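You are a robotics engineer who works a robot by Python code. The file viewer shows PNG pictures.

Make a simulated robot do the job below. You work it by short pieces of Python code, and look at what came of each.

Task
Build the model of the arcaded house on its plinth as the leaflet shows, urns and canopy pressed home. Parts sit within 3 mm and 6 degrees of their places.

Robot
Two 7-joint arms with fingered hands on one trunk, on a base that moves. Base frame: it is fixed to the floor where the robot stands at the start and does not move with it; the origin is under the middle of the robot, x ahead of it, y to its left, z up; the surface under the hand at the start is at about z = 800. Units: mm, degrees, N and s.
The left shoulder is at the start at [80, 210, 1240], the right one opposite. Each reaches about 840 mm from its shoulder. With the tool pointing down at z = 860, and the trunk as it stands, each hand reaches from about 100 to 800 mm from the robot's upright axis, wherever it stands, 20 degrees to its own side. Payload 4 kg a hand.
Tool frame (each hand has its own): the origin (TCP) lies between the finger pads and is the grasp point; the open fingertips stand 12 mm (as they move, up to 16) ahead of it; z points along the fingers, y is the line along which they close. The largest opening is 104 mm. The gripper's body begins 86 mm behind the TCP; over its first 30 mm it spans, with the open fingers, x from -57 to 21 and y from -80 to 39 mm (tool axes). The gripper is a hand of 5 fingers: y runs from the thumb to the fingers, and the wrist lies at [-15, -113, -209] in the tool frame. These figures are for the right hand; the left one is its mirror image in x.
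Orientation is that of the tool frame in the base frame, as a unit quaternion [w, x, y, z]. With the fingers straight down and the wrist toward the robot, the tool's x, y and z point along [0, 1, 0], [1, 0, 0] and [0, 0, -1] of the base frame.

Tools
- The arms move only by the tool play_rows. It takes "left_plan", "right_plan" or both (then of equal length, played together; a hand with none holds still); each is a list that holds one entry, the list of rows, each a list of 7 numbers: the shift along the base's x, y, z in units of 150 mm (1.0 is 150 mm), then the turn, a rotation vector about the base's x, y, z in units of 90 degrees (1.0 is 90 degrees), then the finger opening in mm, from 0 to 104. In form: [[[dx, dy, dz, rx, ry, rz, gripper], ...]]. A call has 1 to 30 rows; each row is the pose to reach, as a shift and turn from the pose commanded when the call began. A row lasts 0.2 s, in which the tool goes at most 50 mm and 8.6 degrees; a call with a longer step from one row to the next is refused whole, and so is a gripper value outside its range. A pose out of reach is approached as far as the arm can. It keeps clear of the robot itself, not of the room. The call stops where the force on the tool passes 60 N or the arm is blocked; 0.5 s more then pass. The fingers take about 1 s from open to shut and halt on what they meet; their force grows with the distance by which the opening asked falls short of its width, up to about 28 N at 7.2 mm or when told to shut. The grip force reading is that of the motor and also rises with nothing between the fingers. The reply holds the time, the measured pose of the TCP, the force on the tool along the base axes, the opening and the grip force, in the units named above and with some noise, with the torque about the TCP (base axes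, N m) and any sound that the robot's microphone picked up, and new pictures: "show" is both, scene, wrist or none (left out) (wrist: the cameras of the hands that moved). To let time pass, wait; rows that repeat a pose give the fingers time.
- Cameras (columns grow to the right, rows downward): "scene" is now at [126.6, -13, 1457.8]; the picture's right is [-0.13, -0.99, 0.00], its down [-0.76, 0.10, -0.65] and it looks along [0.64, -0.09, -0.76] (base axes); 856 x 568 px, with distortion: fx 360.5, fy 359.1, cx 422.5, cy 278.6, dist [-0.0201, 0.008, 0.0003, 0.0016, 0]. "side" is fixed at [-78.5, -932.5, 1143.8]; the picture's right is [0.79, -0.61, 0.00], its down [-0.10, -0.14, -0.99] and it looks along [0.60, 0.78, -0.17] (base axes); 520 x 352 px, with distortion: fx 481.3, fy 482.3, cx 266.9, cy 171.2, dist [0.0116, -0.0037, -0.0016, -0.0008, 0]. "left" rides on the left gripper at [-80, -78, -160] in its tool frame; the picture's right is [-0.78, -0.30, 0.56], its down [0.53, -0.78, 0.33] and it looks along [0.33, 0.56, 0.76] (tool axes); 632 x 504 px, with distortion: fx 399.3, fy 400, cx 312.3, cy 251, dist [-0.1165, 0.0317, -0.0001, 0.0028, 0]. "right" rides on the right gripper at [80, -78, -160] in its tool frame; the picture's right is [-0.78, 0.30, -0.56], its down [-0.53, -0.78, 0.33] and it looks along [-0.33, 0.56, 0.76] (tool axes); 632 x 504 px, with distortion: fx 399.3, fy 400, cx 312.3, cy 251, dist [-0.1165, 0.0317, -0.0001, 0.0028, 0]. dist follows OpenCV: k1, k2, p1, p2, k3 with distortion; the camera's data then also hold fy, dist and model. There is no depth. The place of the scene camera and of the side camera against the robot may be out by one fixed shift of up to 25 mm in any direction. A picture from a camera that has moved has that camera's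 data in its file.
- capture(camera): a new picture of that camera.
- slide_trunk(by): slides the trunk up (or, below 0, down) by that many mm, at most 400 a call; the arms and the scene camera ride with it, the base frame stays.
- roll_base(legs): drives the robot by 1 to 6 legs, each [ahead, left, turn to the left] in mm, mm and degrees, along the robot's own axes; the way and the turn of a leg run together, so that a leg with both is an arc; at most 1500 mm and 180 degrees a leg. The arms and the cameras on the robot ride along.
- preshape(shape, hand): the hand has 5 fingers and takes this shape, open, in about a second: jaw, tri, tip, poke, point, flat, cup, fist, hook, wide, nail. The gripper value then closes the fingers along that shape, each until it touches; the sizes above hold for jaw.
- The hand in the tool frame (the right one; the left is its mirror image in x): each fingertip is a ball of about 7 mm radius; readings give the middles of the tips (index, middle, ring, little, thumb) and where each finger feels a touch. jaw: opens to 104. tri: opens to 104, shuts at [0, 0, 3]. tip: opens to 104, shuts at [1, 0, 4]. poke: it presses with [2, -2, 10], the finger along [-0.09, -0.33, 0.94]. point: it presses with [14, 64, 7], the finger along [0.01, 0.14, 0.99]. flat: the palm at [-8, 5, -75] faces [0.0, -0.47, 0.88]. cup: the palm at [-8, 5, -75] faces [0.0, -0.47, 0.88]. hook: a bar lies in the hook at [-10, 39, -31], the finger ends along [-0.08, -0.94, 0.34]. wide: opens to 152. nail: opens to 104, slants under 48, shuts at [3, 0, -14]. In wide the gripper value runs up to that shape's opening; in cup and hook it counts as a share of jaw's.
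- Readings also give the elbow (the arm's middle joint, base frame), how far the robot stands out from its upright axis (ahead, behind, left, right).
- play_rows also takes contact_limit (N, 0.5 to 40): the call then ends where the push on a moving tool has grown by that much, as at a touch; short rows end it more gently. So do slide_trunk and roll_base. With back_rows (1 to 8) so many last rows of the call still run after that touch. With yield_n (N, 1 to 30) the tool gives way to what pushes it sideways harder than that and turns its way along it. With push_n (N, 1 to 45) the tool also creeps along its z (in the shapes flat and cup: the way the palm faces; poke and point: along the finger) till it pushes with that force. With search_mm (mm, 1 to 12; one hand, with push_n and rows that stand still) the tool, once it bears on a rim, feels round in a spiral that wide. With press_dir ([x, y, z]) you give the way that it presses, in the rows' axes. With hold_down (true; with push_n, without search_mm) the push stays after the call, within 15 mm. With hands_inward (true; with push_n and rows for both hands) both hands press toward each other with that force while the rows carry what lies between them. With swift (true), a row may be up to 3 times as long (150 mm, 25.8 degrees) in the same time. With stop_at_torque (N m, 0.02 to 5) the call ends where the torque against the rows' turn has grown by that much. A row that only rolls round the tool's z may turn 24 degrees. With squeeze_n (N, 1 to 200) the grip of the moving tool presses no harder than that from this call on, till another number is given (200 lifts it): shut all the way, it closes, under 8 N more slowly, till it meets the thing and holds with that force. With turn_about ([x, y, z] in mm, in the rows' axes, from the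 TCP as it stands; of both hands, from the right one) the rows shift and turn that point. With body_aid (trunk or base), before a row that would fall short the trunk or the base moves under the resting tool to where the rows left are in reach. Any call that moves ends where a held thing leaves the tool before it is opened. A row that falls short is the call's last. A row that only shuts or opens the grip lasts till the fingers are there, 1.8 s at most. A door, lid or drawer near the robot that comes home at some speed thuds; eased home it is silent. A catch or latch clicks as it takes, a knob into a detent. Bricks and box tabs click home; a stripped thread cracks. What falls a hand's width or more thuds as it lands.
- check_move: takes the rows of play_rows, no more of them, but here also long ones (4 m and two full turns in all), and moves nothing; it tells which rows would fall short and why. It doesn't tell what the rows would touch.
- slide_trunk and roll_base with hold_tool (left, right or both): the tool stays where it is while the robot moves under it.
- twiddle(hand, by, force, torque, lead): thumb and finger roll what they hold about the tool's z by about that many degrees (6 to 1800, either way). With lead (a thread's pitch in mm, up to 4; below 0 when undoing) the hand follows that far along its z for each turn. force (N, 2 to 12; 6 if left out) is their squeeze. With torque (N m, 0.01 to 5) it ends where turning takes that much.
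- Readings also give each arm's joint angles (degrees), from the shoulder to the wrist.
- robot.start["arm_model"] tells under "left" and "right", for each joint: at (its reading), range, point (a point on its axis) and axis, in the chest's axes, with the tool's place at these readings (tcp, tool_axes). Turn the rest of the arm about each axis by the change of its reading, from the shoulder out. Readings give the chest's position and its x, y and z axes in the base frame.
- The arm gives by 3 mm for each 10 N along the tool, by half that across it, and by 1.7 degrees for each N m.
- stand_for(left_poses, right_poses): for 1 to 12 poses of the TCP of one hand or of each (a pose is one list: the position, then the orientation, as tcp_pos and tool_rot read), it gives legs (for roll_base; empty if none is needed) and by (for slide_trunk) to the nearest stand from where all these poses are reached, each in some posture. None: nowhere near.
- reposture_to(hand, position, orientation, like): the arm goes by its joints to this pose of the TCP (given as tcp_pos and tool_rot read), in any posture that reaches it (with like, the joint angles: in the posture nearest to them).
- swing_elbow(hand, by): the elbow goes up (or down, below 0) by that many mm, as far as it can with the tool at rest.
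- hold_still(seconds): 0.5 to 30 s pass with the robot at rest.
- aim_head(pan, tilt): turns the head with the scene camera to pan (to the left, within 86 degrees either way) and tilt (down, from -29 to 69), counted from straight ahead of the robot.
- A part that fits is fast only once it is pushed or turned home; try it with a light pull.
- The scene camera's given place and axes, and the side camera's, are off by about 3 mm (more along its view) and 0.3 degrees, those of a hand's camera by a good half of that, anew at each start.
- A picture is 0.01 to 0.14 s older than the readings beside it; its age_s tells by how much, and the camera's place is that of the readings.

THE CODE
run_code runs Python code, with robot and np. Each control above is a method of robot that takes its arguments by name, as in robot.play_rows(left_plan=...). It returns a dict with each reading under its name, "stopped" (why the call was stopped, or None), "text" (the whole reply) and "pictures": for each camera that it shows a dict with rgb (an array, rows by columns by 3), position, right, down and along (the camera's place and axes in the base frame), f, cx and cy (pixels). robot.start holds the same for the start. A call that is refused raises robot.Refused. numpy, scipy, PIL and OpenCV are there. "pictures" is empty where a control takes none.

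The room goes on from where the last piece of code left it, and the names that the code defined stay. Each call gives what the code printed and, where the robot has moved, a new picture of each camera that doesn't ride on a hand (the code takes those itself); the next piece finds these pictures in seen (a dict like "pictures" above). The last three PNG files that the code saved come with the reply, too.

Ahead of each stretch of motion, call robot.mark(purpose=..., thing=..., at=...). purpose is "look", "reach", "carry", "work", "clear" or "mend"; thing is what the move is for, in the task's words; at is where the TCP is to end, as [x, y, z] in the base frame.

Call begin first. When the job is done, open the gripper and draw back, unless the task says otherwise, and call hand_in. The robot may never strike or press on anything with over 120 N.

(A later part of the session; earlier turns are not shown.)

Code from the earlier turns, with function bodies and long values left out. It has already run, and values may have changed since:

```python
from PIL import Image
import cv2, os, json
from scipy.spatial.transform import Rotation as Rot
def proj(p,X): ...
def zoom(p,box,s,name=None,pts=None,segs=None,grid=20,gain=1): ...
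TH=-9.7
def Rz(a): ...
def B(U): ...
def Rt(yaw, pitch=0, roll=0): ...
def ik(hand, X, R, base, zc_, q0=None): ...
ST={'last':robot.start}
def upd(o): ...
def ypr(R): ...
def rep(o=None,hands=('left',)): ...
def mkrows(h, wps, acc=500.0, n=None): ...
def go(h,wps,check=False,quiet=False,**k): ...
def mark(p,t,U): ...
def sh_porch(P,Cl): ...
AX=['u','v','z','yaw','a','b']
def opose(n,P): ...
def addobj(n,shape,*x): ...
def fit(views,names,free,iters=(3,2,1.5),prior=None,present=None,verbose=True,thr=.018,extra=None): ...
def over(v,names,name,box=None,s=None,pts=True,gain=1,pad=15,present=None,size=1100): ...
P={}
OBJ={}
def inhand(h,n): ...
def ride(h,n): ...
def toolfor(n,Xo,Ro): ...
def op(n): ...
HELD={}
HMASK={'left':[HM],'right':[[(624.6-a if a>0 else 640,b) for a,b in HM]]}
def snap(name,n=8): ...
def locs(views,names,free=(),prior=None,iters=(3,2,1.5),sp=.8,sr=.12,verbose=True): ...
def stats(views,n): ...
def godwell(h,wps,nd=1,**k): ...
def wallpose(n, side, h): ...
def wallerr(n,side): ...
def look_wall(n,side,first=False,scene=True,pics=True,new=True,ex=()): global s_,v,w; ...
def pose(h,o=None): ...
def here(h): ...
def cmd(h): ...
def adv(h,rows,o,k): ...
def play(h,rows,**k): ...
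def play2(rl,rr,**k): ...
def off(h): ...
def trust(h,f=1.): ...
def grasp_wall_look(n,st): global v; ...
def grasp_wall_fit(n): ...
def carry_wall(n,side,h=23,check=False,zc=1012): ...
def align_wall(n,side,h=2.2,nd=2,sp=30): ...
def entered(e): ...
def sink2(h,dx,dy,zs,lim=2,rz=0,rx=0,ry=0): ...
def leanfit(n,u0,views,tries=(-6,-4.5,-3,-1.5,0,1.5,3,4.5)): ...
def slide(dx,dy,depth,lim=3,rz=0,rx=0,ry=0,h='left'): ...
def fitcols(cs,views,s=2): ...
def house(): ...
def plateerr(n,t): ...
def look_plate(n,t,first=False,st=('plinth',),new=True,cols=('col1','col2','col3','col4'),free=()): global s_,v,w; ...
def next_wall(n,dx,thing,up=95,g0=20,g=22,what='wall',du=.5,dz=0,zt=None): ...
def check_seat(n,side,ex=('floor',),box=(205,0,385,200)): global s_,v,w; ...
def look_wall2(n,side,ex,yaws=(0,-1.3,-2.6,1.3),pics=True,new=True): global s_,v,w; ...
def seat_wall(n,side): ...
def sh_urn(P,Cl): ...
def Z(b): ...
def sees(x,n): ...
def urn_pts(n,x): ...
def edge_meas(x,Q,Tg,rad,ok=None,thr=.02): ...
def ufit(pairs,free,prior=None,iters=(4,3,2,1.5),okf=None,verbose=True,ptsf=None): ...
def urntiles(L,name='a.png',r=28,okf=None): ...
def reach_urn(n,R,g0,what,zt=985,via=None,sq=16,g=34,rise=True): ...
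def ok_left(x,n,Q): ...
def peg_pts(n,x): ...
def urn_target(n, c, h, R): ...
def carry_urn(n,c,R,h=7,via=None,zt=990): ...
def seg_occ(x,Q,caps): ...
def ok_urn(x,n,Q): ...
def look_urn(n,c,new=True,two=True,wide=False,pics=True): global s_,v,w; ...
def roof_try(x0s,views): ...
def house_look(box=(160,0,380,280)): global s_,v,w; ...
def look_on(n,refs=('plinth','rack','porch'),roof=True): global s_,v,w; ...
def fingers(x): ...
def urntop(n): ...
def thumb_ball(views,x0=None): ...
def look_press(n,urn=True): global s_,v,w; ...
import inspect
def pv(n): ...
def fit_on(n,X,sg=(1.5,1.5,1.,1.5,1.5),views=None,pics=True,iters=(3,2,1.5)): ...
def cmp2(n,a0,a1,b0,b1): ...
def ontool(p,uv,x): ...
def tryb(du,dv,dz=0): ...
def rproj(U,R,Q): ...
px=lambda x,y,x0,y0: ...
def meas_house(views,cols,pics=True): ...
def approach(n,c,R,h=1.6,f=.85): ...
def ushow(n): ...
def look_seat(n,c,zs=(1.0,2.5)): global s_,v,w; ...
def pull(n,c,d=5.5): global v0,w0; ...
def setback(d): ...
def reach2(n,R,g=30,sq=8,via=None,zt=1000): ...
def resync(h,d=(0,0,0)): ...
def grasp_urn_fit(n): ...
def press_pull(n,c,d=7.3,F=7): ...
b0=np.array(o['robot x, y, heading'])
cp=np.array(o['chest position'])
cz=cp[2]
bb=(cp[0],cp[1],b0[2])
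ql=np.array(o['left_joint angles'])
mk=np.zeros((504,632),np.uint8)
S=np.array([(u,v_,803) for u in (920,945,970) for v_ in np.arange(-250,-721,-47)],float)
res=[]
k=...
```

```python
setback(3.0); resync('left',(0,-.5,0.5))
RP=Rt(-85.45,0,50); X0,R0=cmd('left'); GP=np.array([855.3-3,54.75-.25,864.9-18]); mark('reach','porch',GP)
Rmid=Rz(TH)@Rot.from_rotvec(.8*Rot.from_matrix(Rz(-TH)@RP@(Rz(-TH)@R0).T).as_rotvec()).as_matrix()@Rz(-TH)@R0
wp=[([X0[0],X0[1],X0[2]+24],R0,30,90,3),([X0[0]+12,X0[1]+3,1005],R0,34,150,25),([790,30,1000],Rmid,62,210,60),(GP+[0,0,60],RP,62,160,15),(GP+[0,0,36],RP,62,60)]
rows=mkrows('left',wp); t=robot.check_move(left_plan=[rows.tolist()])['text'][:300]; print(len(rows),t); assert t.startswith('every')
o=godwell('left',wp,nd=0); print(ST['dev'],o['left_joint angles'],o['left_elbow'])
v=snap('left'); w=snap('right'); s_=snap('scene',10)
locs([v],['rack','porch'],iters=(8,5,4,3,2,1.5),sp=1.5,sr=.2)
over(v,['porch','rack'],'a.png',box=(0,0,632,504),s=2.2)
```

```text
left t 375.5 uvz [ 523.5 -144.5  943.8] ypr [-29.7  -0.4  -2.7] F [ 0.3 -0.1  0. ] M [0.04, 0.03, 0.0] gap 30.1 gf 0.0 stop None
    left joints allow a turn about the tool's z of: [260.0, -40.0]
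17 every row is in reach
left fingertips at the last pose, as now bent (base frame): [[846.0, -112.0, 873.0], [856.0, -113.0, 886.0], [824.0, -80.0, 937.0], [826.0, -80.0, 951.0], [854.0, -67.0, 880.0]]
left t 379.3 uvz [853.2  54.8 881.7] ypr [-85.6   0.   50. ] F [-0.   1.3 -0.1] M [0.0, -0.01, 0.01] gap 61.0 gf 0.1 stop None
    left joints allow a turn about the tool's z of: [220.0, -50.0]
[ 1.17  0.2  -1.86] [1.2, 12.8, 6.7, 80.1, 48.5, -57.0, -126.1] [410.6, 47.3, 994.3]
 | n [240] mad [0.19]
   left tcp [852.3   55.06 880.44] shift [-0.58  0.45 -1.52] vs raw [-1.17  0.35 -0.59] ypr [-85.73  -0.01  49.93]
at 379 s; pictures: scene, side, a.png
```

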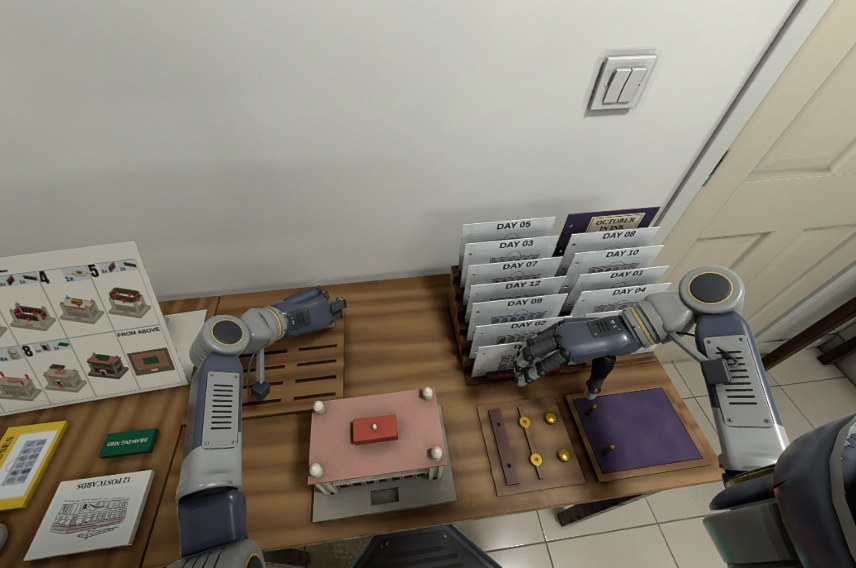

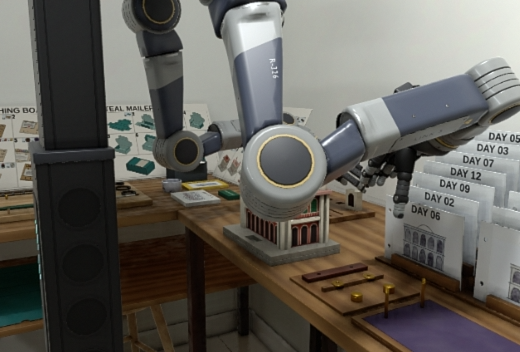

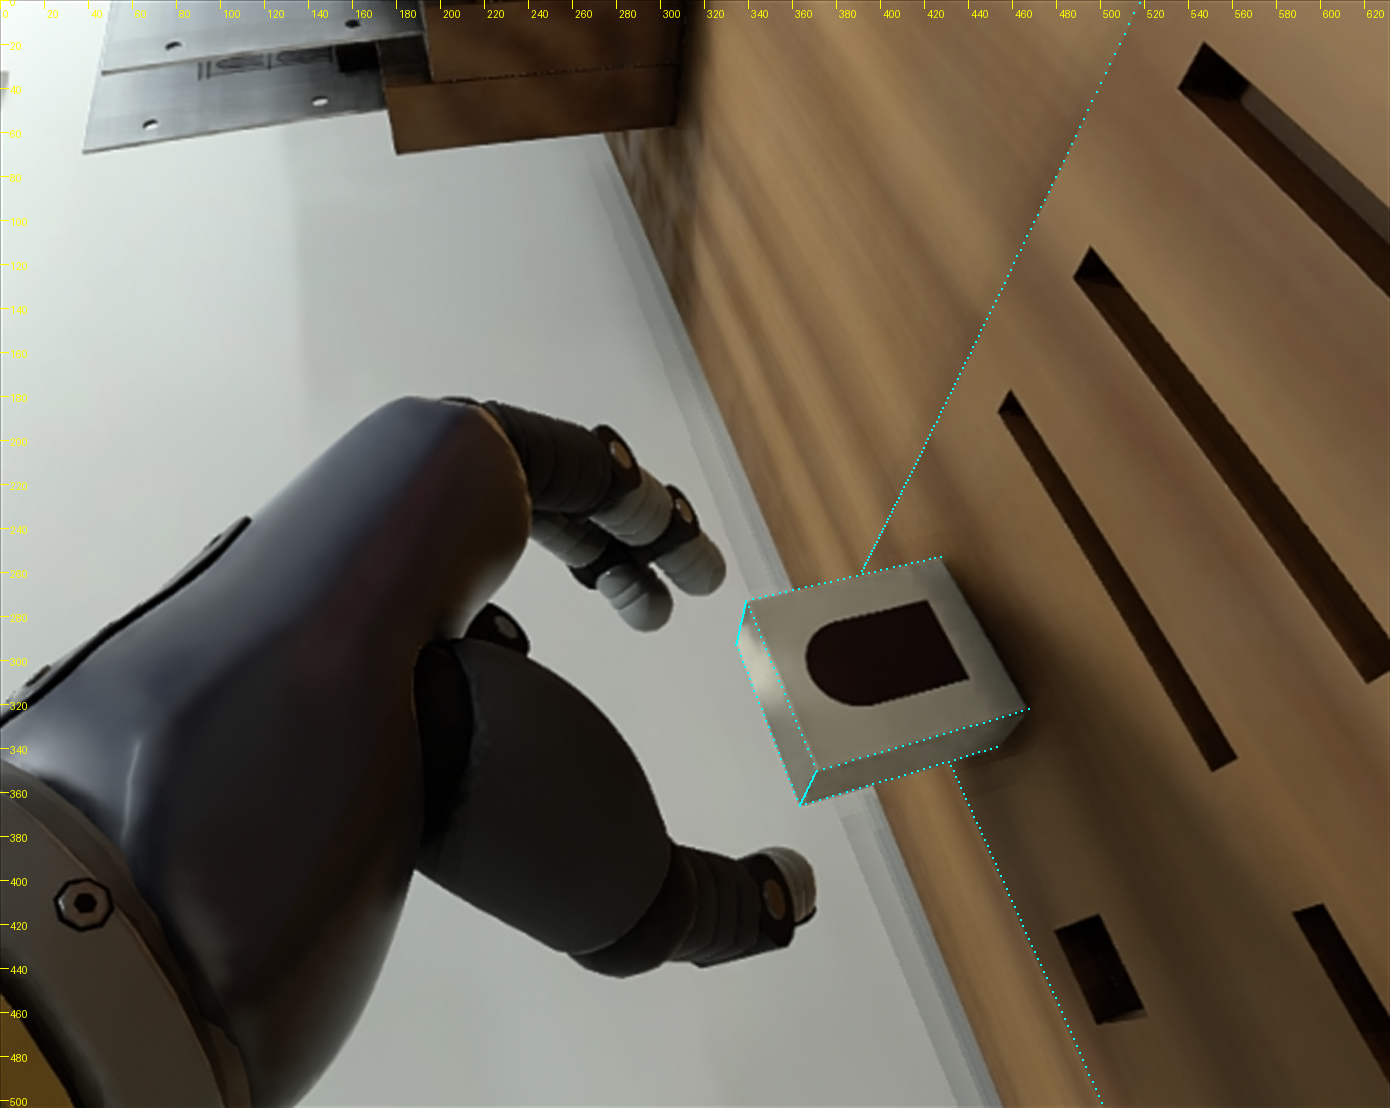

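```python
trust('left',.9); X0,R0=cmd('left')
rows=mkrows('left',[(GP+[0,0,8],RP,58,80,3),(GP,RP,56,35)]); last=rows[-1].copy(); last[6]=0
o=play('left',np.vstack([rows,last]),squeeze_n=14); rep(o); print(o['left_fingertips'])
v=snap('left'); locs([v],['rack'],iters=(4,3,2,1.5),sp=1.,sr=.12)
fit([v],['porch'],['porch.u','porch.v','porch.yaw'],iters=(5,4,3,2,1.5)); HELD['porch']=inhand('left','porch'); print(HELD['porch'])
over(v,['porch','rack'],'a.png',box=(230,200,480,420),s=5)
print(OBJ['porch'])
```

```text
left t 381.6 uvz [854.3  54.4 848. ] ypr [-85.3  -0.1  49.8] F [0.3 0.4 0.5] M [0.03, 0.01, 0.02] gap 38.4 gf 13.2 stop None
    left joints allow a turn about the tool's z of: [220.0, -50.0] / left_touch: [[-9.1, 20.9, 4.2], [9.3, 21.2, 3.7], -, -, [0.1, -23.3, 2.7]]
[[-8.9, 26.1, 3.4], [8.9, 25.6, 3.7], [25.2, -6.6, -58.3], [36.0, -8.8, -64.2], [-0.3, -28.1, 3.1]]
 | n [27] mad [0.11]
   left tcp [853.48  54.91 847.4 ] shift [ 0.34  0.32 -0.14] vs raw [-0.5   0.23 -0.78] ypr [-85.28  -0.04  49.86]
n 116 mad 0.19 porch.u 855.65(0.38); porch.v 55.77(0.15); porch.yaw 6.12(0.37)
(array([14.81, -0.68, -9.56]), array([[ 0.64, -0.02,  0.76],
       [-0.02, -1.  , -0.  ],
       [ 0.76, -0.02, -0.64]]))
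<function sh_porch at 0x7faa57457380>
at 382 s; pictures: scene, side, a.png
```

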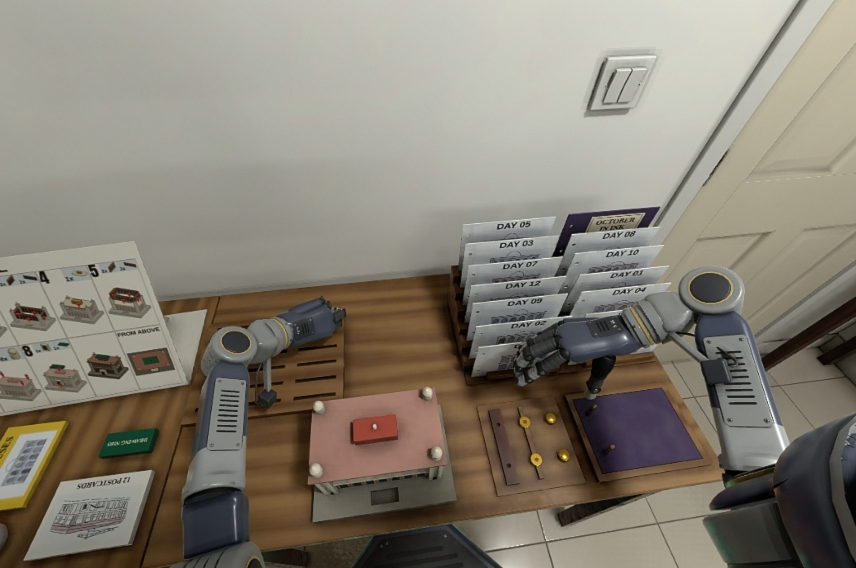

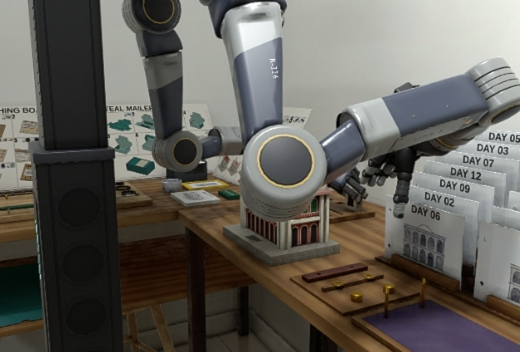

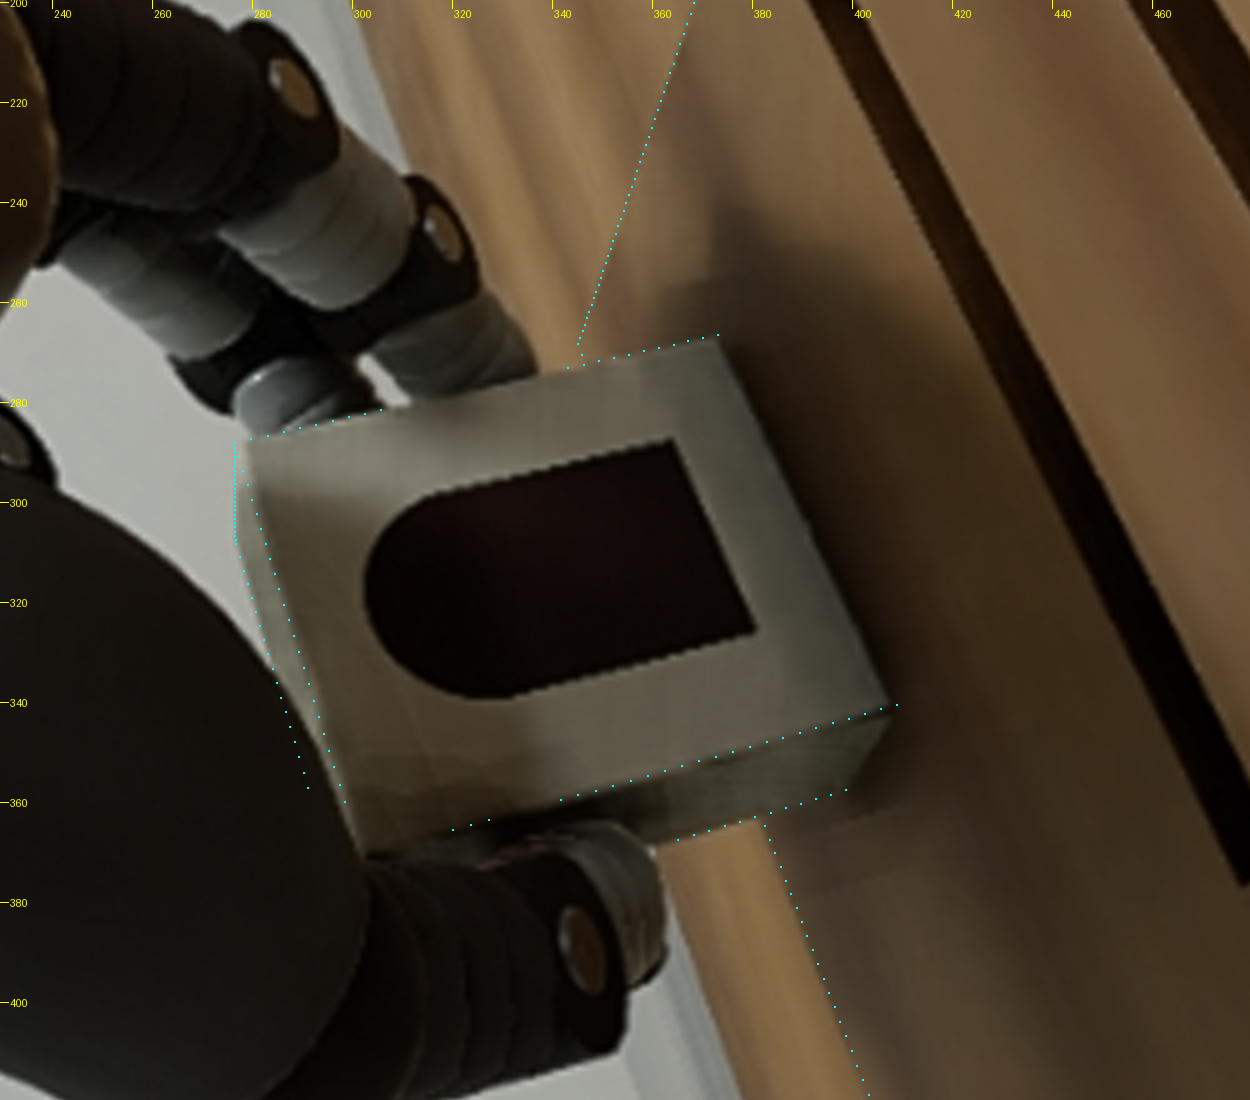

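```python
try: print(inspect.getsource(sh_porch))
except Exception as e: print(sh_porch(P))
X0,R0=cmd('left'); mark('carry','porch',[499,-60,843])
o=go('left',[(X0+[0,0,14],R0,0,60,4),([X0[0]-25,X0[1]-10,1012],R0,0,180)])
o=upd(robot.roll_base(legs=[[-200,0,0]])); rep(o,('left','right')); print(o['robot x, y, heading'],o['chest position'],o['stands out'])
resync('left'); resync('right')
v=snap('left'); w=snap('right'); s_=snap('scene',10)
Image.fromarray(v['rgb']).save('a.png'); Image.fromarray(w['rgb']).save('b.png')
```

```text
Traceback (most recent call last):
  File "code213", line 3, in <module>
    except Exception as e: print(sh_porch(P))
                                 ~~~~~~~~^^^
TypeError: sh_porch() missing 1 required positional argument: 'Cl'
at 382 s; pictures: none, as the robot has not moved
```

```python
r_=sh_porch(P,np.array([-150,70,30.])); print(type(r_),len(r_)); print(r_)
X0,R0=cmd('left'); mark('carry','porch',[499,-60,843])
o=go('left',[(X0+[0,0,14],R0,0,60,4),([X0[0]-25,X0[1]-10,1012],R0,0,180)])
o=upd(robot.roll_base(legs=[[-200,0,0]])); rep(o,('left','right')); print(o['robot x, y, heading'],o['chest position'],o['stands out'])
resync('left'); resync('right')
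v=snap('left'); w=snap('right'); s_=snap('scene',10)
Image.fromarray(v['rgb']).save('a.png'); Image.fromarray(w['rgb']).save('b.png')
```

```text
<class 'tuple'> 2
([(array([ -9.87, -21.78, -55.  ]), array([  9.87, -21.78, -55.  ])), (array([ -9.87, -21.78,   0.  ]), array([  9.87, -21.78,   0.  ])), (array([ -9.87,  21.78, -55.  ]), array([  9.87,  21.78, -55.  ])), (array([-9.87, 21.78,  0.  ]), array([ 9.87, 21.78,  0.  ])), (array([ -9.87, -21.78, -55.  ]), array([ -9.87,  21.78, -55.  ])), (array([  9.87, -21.78, -55.  ]), array([  9.87,  21.78, -55.  ])), (array([ -9.87, -21.78,   0.  ]), array([-9.87, 21.78,  0.  ])), (array([  9.87, -21.78,   0.  ]), array([ 9.87, 21.78,  0.  ])), (array([ -9.87, -21.78, -55.  ]), array([ -9.87, -21.78,   0.  ])), (array([ -9.87,  21.78, -55.  ]), array([-9.87, 21.78,  0.  ])), (array([  9.87, -21.78, -55.  ]), array([  9.87, -21.78,   0.  ])), (array([  9.87,  21.78, -55.  ]), array([ 9.87, 21.78,  0.  ]))], [((-9.868013111188784, -21.78383420075789, -55), (9.868013111188784, 21.78383420075789, 0))])
left t 383.6 uvz [ 826.4   45.4 1013.6] ypr [-85.2  -0.1  49.8] F [ 0.2 -0.4  0.4] M [-0.02, 0.03, -0.01] gap 36.5 gf 14.1 stop None
    left joints allow a turn about the tool's z of: [220.0, -60.0] / left_touch: [[-9.1, 20.2, 4.8], [8.7, 22.1, 3.0], -, -, [0.6, -23.0, 3.0]]
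left t 385.8 uvz [ 622.4   45.3 1012.1] ypr [-85.3  -0.1  49.8] F [ 0.5 -0.5 -0.5] M [-0.01, 0.02, 0.04] gap 36.6 gf 14.1 stop None
right t 385.8 uvz [ 390.7 -345.7  960.4] ypr [75.1 14.  14.8] F [-0.1  1.  -0.1] M [0.01, -0.03, 0.0] gap 103.5 gf 0.2 stop None
    left_touch: [[-8.5, 21.0, 3.4], [9.3, 20.7, 3.6], -, -, [0.5, -22.8, 2.8]]
[52.8, -103.6, -9.6] [52.5, -106.7, 1289.9] [579.0, 270.0, 295.0, 473.0]
at 386 s; pictures: scene, side, a.png, b.png
```

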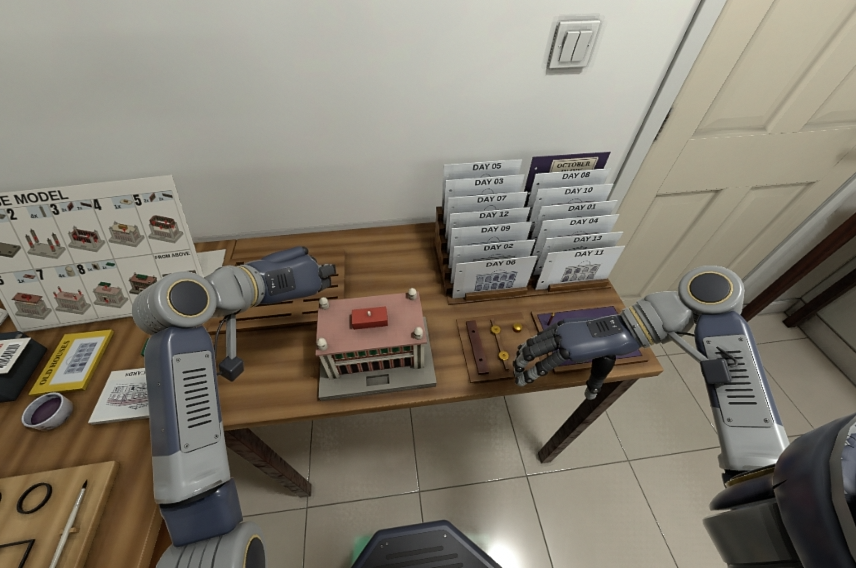

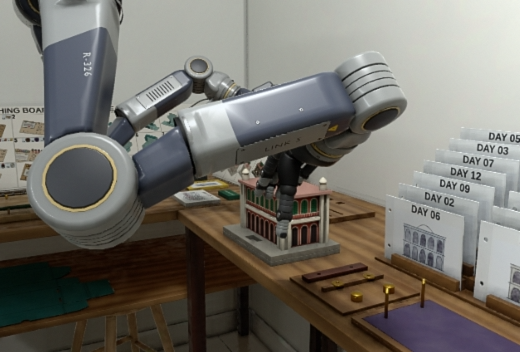

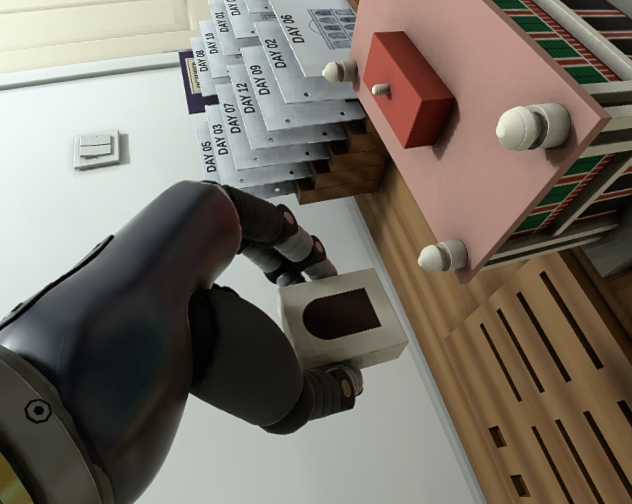

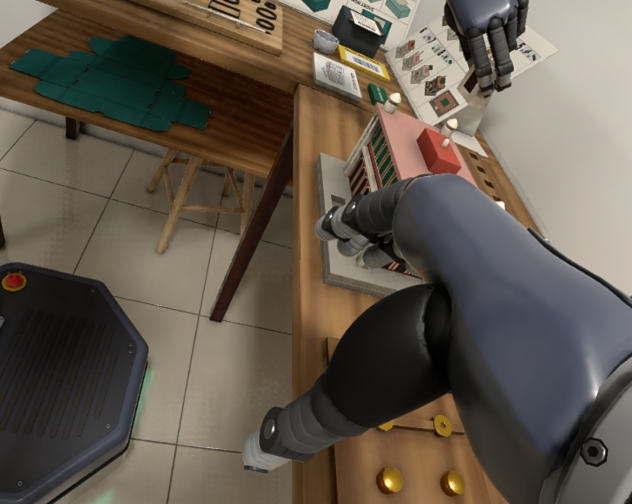

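```python
locs([v,w,s_],['plinth','roof','rack'],iters=(8,5,4,3,2,1.5),sp=2.,sr=.3,verbose=True)
ride('left','porch'); P['po_h']=52.
pr={'porch.'+k:(None,s) for k,s in zip(AX,(1,1,1,2,2,2))}; pr['po_h']=(52,1.5)
fit([v],['porch'],['porch','po_h'],iters=(4,3,2,1.5),prior=pr,present=['porch']); HELD['porch']=inhand('left','porch'); print(HELD['porch'])
over(v,['porch'],'a.png',box=(260,240,430,400),s=7,present=['porch'])
zoom(w,(0,0,320,260),5,'b.png',gain=1.4)
```

```text
| n [464, 219, 427] mad [0.4, 0.22, 0.19]
   left tcp [ 621.83   43.48 1013.2 ] shift [-0.51 -0.84  1.04] vs raw [-0.51 -0.84  1.04] ypr [-85.73  -0.55  49.87]
   right tcp [ 390.59 -342.79  958.63] shift [-0.12  1.92 -2.03] vs raw [-0.12  1.92 -2.03] ypr [74.96 14.09 14.88]
n 173 mad 0.12 porch.u 624.52(0.44); porch.v 43.77(0.19); porch.z 1030.72(0.09); porch.yaw 5.62(0.30); porch.a -0.31(0.33); porch.b 0.62(0.18); po_h 51.91(0.19)
(array([15.14, -0.25, -9.23]), array([[ 0.65, -0.01,  0.76],
       [-0.02, -1.  ,  0.  ],
       [ 0.76, -0.02, -0.65]]))
at 386 s; pictures: a.png, b.png
```

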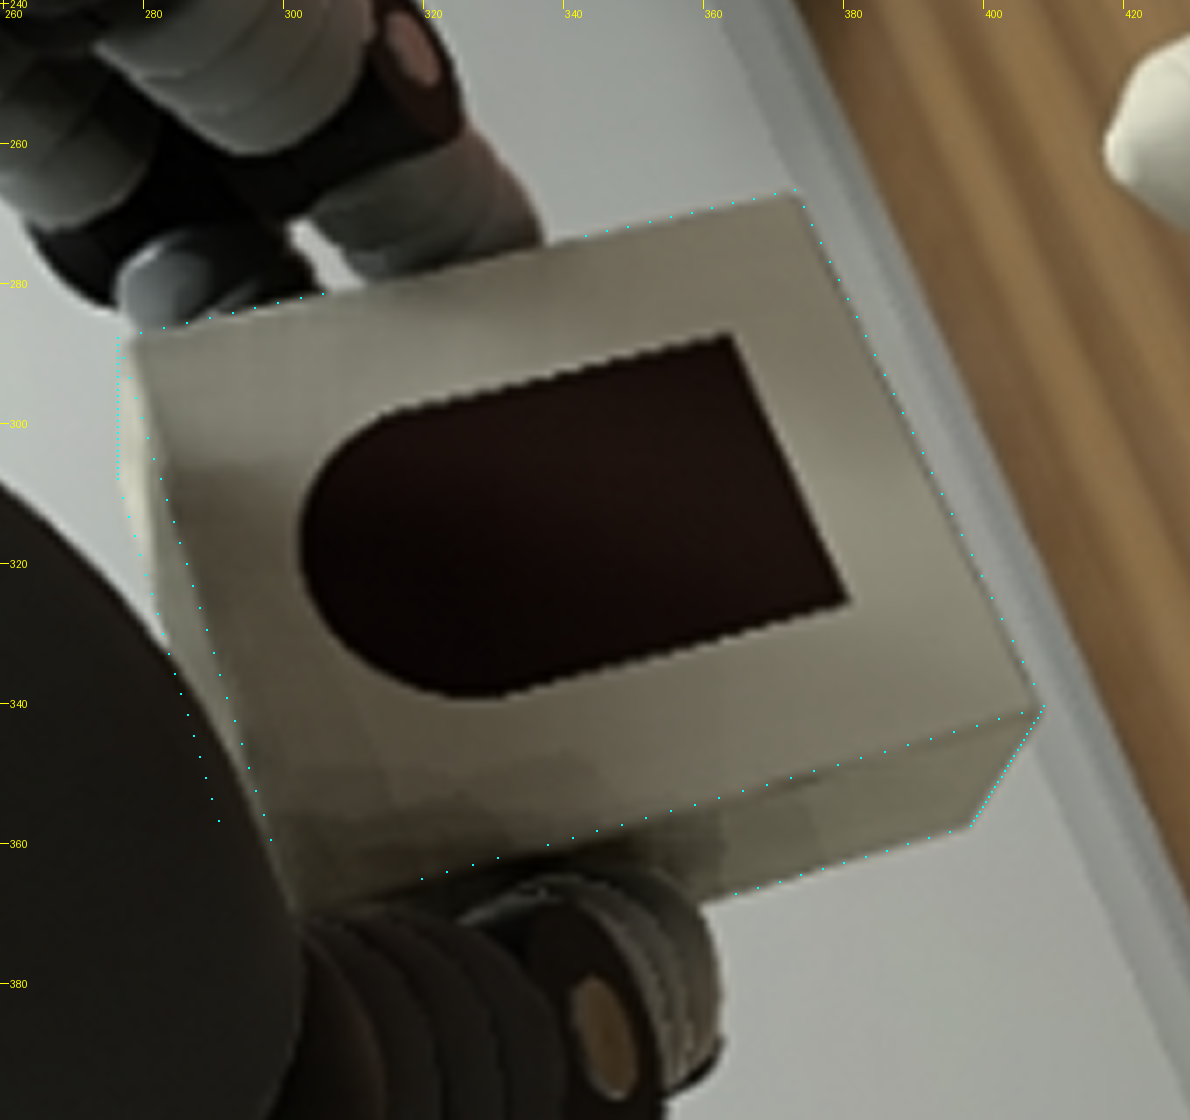

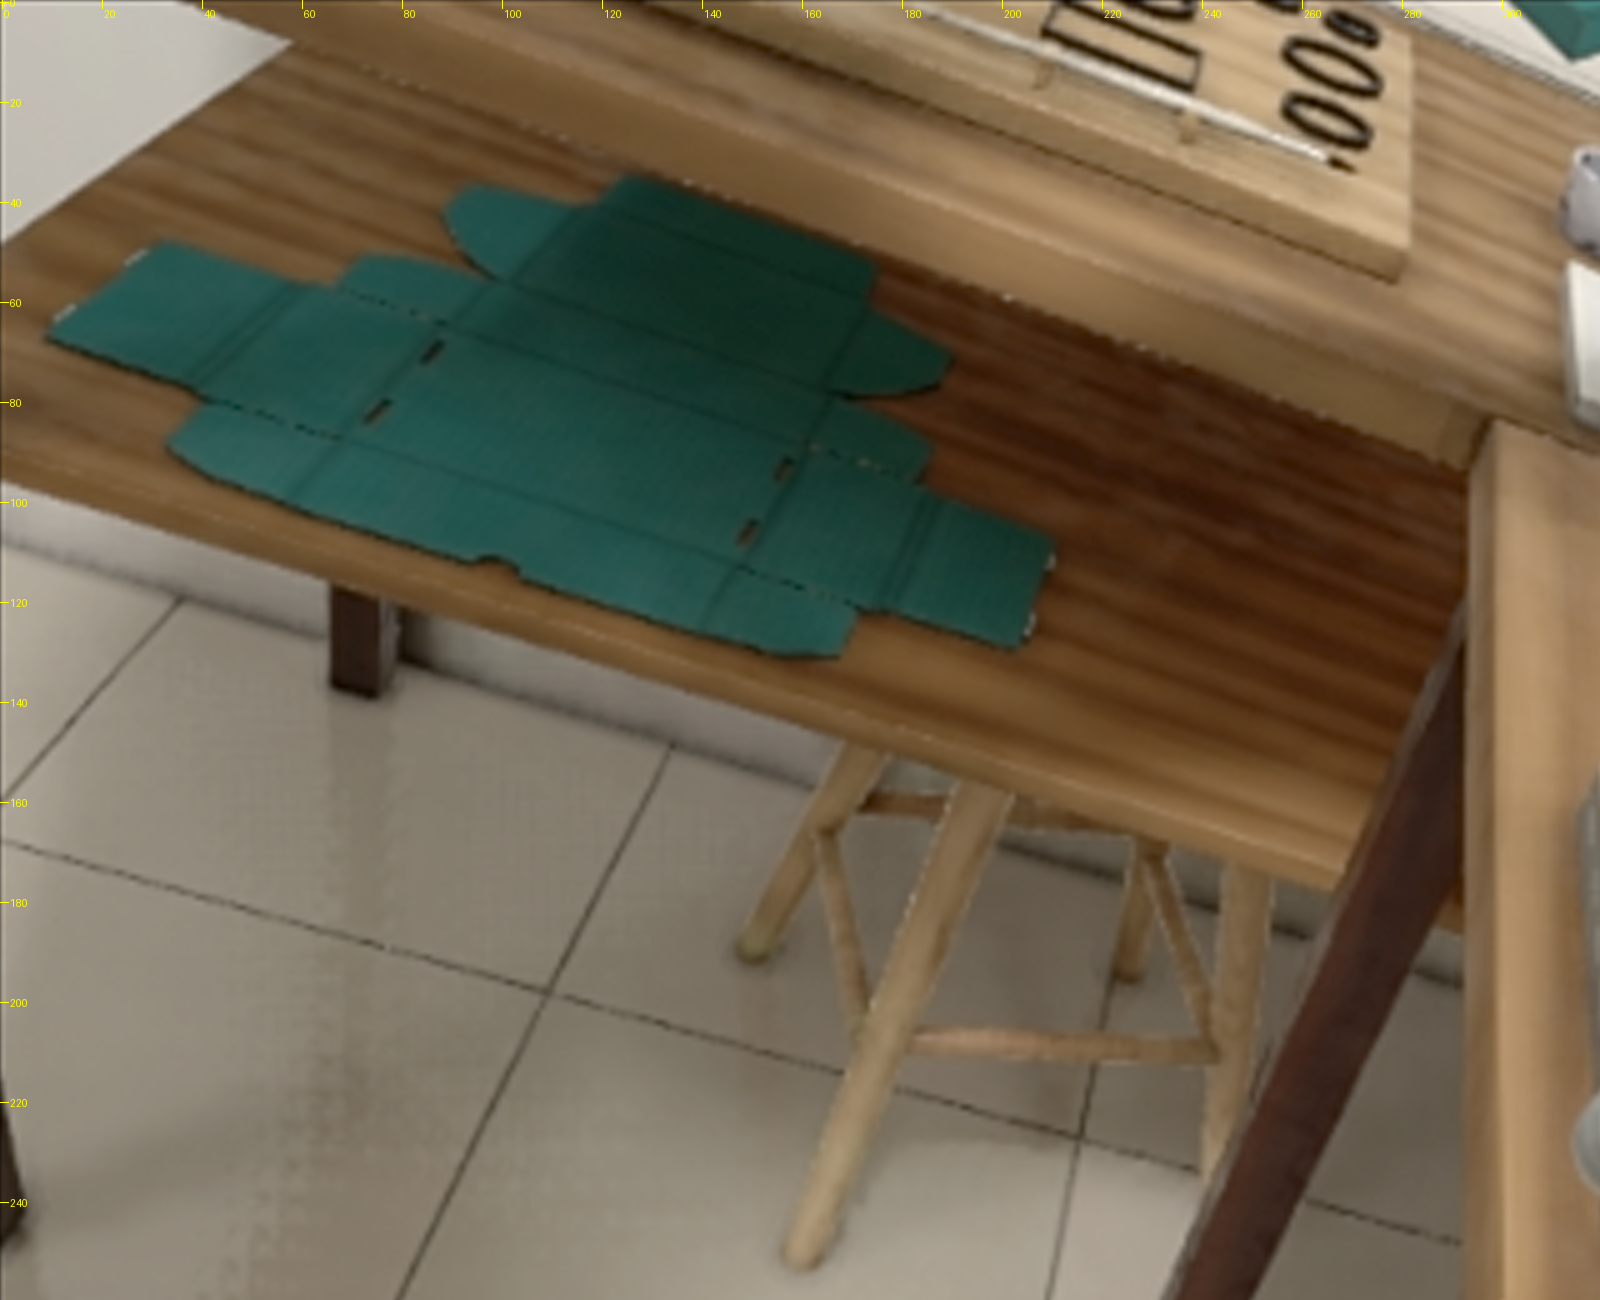

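```python
for k,x in zip(AX,(571.2,-59.7,927.2,-.2,0,0)): P['roof.'+k]=x
locs([v,w,s_],['plinth','rack'],iters=(5,4,3,2,1.5),sp=2.,sr=.3,verbose=False)
fit([v,w,s_],['roof'],['roof'],iters=(3,2,1.5),present=['roof','plinth'],verbose=True,prior={'roof.'+k:(None,s) for k,s in zip(AX,(2,2,.5,1,.3,.3))})
locs([v,w,s_],['plinth','rack','roof'],free=['roof'],iters=(2,1.5,),sp=1.5,sr=.2)
ride('left','porch')
o=ST['last']; b0=np.array(o['robot x, y, heading']); cp=np.array(o['chest position']); cz=cp[2]; bb=(cp[0],cp[1],b0[2]); qr=np.array(o['right_joint angles'])
Xp,Rp=opose('plinth',P); slot=Xp+Rp@[(P['ps_u0']+P['ps_u1'])/2,0,0]; print(slot)
for U in ((500,-300,920),(520,-290,910),(540,-290,910),(520,-280,900)):
    R=Rt(75,14,15); uv,C=rproj(U,R,[slot,slot+[0,0,55],(571,-60,955)]); q,e,m=ik('right',B(list(U)),R,bb,cz,qr); print(U,np.round(uv).tolist(),np.round(C),round(e),round(m))
print(toolfor('porch',slot+[0,0,P['po_h']+6],Rp))
```

```text
n 783 mad 0.25 roof.u 572.00(0.09); roof.v -60.45(0.09); roof.z 927.17(0.07); roof.yaw 0.39(0.07); roof.a 0.17(0.07); roof.b 0.20(0.05)
roof.u 572.08(0.24); roof.v -60.39(0.24); roof.z 927.05(0.34); roof.yaw 0.21(0.10); roof.a 0.14(0.09); roof.b 0.11(0.11) | n [475, 220, 429] mad [0.27, 0.13, 0.16]
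   left tcp [ 622.34   44.64 1012.39] shift [-0.81  1.39  0.48] vs raw [0.   0.32 0.23] ypr [-85.32   0.02  49.81]
   right tcp [ 390.63 -343.88  960.22] shift [ 0.25 -0.1  -0.12] vs raw [-0.08  0.84 -0.45] ypr [74.97 13.98 14.94]
[502.19 -59.92 819.25]
(500, -300, 920) [[265.0, 178.0], [284.0, 136.0], [387.0, 89.0]] [ 435. -405. 1071.] 0 27
(520, -290, 910) [[249.0, 171.0], [267.0, 126.0], [375.0, 76.0]] [ 455. -395. 1061.] 0 29
(540, -290, 910) [[230.0, 165.0], [247.0, 119.0], [354.0, 67.0]] [ 475. -395. 1061.] 0 28
(520, -280, 900) [[252.0, 169.0], [270.0, 122.0], [383.0, 70.0]] [ 455. -385. 1051.] 0 31
(array([499.39, -60.13, 859.65]), array([[ 0.64, -0.19,  0.75],
       [-0.12, -0.98, -0.15],
       [ 0.76,  0.  , -0.65]]))
at 386 s; pictures: none, as the robot has not moved
```

```python
trust('left'); trust('right')
Xt,Rt_=toolfor('porch',slot+[0,0,P['po_h']+6],Rp); print(ypr(Rt_))
mark('carry','porch',Xt-[0,0,16])
rl=mkrows('left',[([468,-56,1006],Rt_,0,190,32),([472,-60,866],Rt_,0,170,16),(Xt,Rt_,0,50)]); rl=np.vstack([rl,rl[-1],rl[-1]])
rr=mkrows('right',[([520,-290,910],Rt(75,14,15),104,90)])
t=robot.check_move(left_plan=[rl.tolist()])['text'][:300]; print(len(rl),t); assert t.startswith('every')
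t=robot.check_move(right_plan=[rr.tolist()])['text'][:100]; print(len(rr),t); assert t.startswith('every')
o=play2(rl,rr); print(o['left_joint angles'],o['left_elbow'])
def look_porch(first=False):
    global v,w,s_
    v=snap('left'); w=snap('right'); s_=snap('scene',10); vv=[v,w,s_]
    locs(vv,['plinth','roof'],iters=(6,4,3,2,1.5) if first else (3,2,1.5),sp=1.,sr=.12,verbose=False); ride('left','porch')
    pr={'porch.'+k:(None,s) for k,s in zip(AX,(1.2,1.2,1,1.5,1.5,1.5))}
    fit(vv,['porch'],['porch'],iters=(4,3,2,1.5),verbose=False,prior=pr)
    locs(vv,['plinth','roof','porch'],free=['porch'],prior={k:(P[k],s*2) for k,(m,s) in pr.items()},iters=(1.5,1.2),sp=1.,sr=.12); stats(vv,'porch'); stats(vv,'plinth')
    HELD['porch']=inhand('left','porch'); X,R=opose('porch',P); Xb=X+R@[0,0,-P['po_h']]; print('inhand',HELD['porch'][0],'bottom err',Xb-slot,'yaw/tilt',op('porch')[3:])
    I1=over(v,['porch','plinth'],None,box=(270,220,470,420),s=4.5); q=proj(w,slot)[0].astype(int); I2=over(w,['porch','plinth'],None,box=(q[0]-45,q[1]-70,q[0]+55,q[1]+40),s=8)
    I=Image.new('RGB',(I1.width+I2.width,max(I1.height,I2.height))); I.paste(I1,(0,0)); I.paste(I2,(I1.width,0)); I.save('a.png'); return Xb-slot
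e=look_porch(True)
```

```text
[-91.38   0.08  49.57]
15 every row is in reach
left fingertips at the last pose, as now bent (base frame): [[475.0, -169.0, 851.0], [487.0, -171.0, 865.0], [450.0, -132.0, 922.0], [454.0, -132.0, 934.0], [490.0, -117.0, 858.0]]
10 every row is in reach
right fingertips at the last pose, as now bent (base frame): [[481.0, -320.0, 
left t 389.3 uvz [498.7 -61.5 859.8] ypr [-91.2   0.   49.7] F [ 0.2  0.3 -0.4] M [-0.02, 0.01, -0.01] gap 36.6 gf 13.8 stop None
right t 389.3 uvz [ 521.1 -290.8  912. ] ypr [75.1 14.  14.8] F [-0.1  0.4 -0.2] M [-0.02, 0.03, 0.01] gap 103.5 gf 0.0 stop None
    left joints allow a turn about the tool's z of: [150.0, -30.0] / right joints allow a turn about the tool's z of: [230.0, -100.0] / left_mean force: [-0.08, -0.1, -0.26] / left_touch: [[-9.0, 21.6, 3.5], [9.4, 21.2, 4.1], -, -, [0.1, -23.1, 3.1]] / right_mean force: [-0.02, 0.08, 0.15]
[-12.5, -13.4, -2.9, 100.6, 41.7, -40.5, -114.8] [79.4, 121.0, 1001.4]
porch.u 501.31(0.21); porch.v -60.41(0.17); porch.z 877.95(0.11); porch.yaw -0.93(0.32); porch.a -0.37(0.32); porch.b 0.73(0.21) | n [328, 431, 293] mad [0.2, 0.25, 0.15]
   left tcp [498.5  -60.36 860.06] shift [-0.24  0.06  0.09] vs raw [-0.64  0.7   0.17] ypr [-91.24  -0.02  49.69]
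   right tcp [ 521.03 -290.63  910.67] shift [ 0.07  0.07 -0.04] vs raw [-0.3   0.15 -1.11] ypr [75.08 14.06 14.95]
    left 165 mad 0.24
    right 57 mad 0.35
    scene 4 mad 0.18
    left 161 mad 0.16
    right 108 mad 0.17
    scene 68 mad 0.12
inhand [15.46 -0.02 -9.43] bottom err [-0.53  0.17  6.8 ] yaw/tilt [-0.93 -0.37  0.73]
at 389 s; pictures: scene, side, a.png
```

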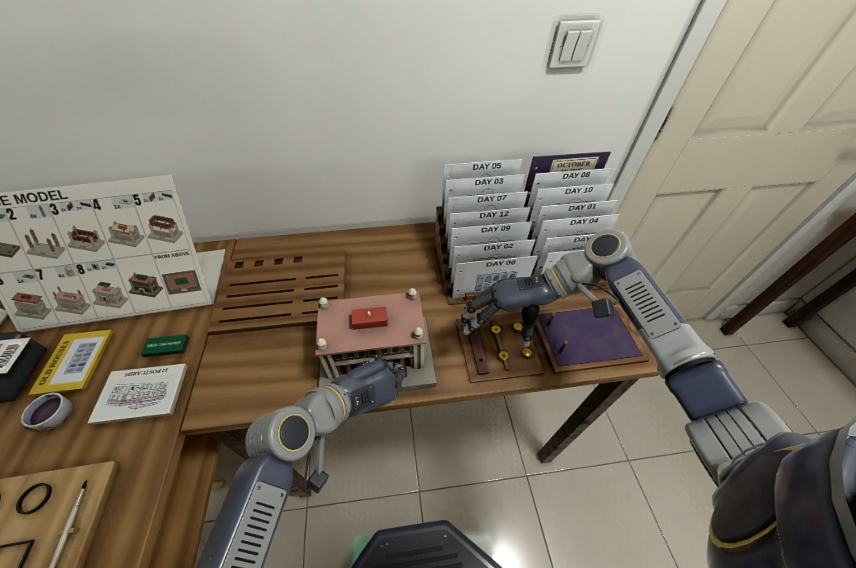

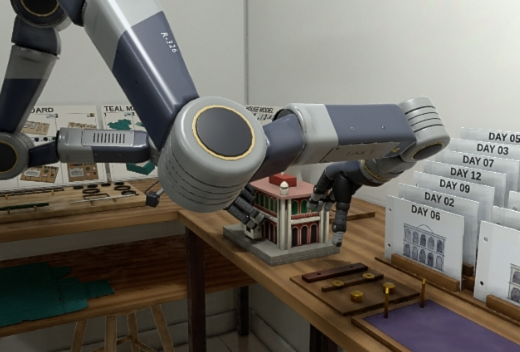

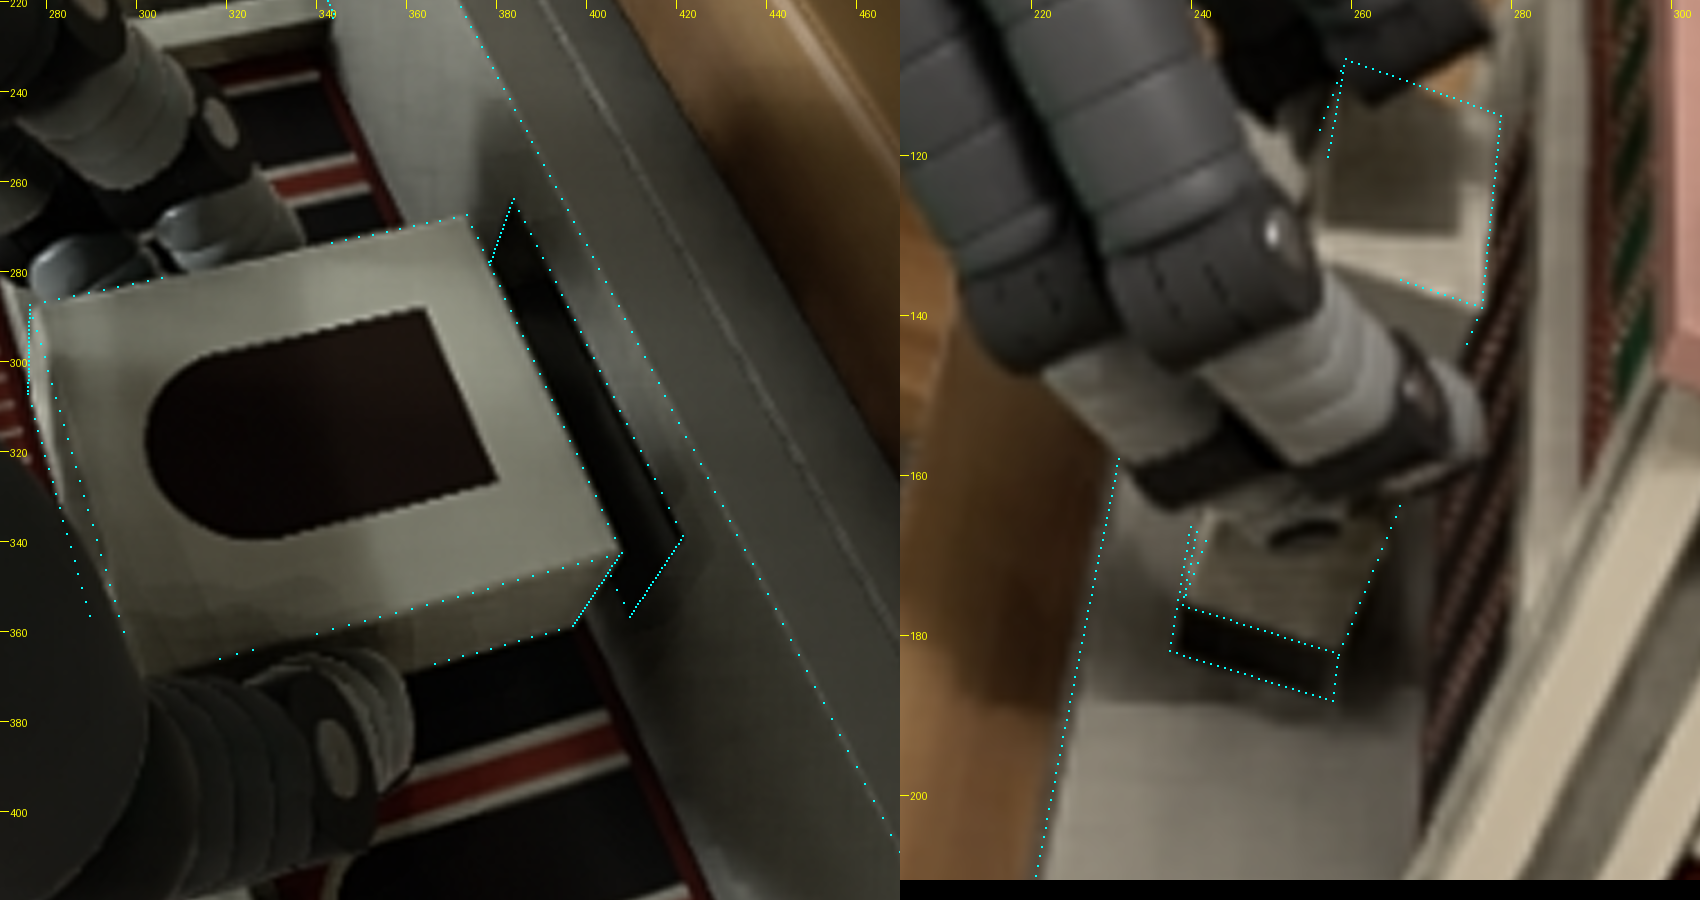

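```python
trust('left',.85); Xt,Rt_=toolfor('porch',slot+[0,0,P['po_h']+1.6],Rp); print(Xt-cmd('left')[0],ypr(Rt_))
o=godwell('left',[(Xt,Rt_,0,25)],nd=1); e=look_porch()
```

```text
[ 0.63  0.18 -5.11] [-90.34   0.7   49.32]
left t 390.0 uvz [501.6 -60.  853.7] ypr [-90.5   0.7  49.4] F [-0.  -0.4 -0.7] M [0.02, 0.0, 0.01] gap 37.3 gf 13.8 stop None
    left joints allow a turn about the tool's z of: [150.0, -30.0] / left_touch: [[-9.1, 20.7, 3.7], [8.8, 21.4, 4.0], -, -, [-0.9, -23.0, 3.7]]
porch.u 502.92(0.21); porch.v -59.26(0.20); porch.z 871.66(0.12); porch.yaw 0.41(0.30); porch.a 1.00(0.29); porch.b -1.67(0.24) | n [283, 407, 294] mad [0.23, 0.25, 0.14]
   left tcp [500.06 -60.31 854.3 ] shift [-0.38  0.04  0.1 ] vs raw [-1.64 -0.08  0.54] ypr [-90.42   0.72  49.43]
   right tcp [ 521.14 -290.7   910.54] shift [ 0.13  0.07 -0.04] vs raw [-0.2   0.19 -1.23] ypr [75.08 14.09 14.98]
    left 151 mad 0.29
    right 52 mad 0.28
    scene 3 mad 0.06
    left 131 mad 0.18
    right 92 mad 0.20
    scene 71 mad 0.12
inhand [15.05 -0.86 -9.13] bottom err [-0.16 -0.85  0.54] yaw/tilt [ 0.41  1.   -1.67]
at 390 s; pictures: scene, side, a.png
```

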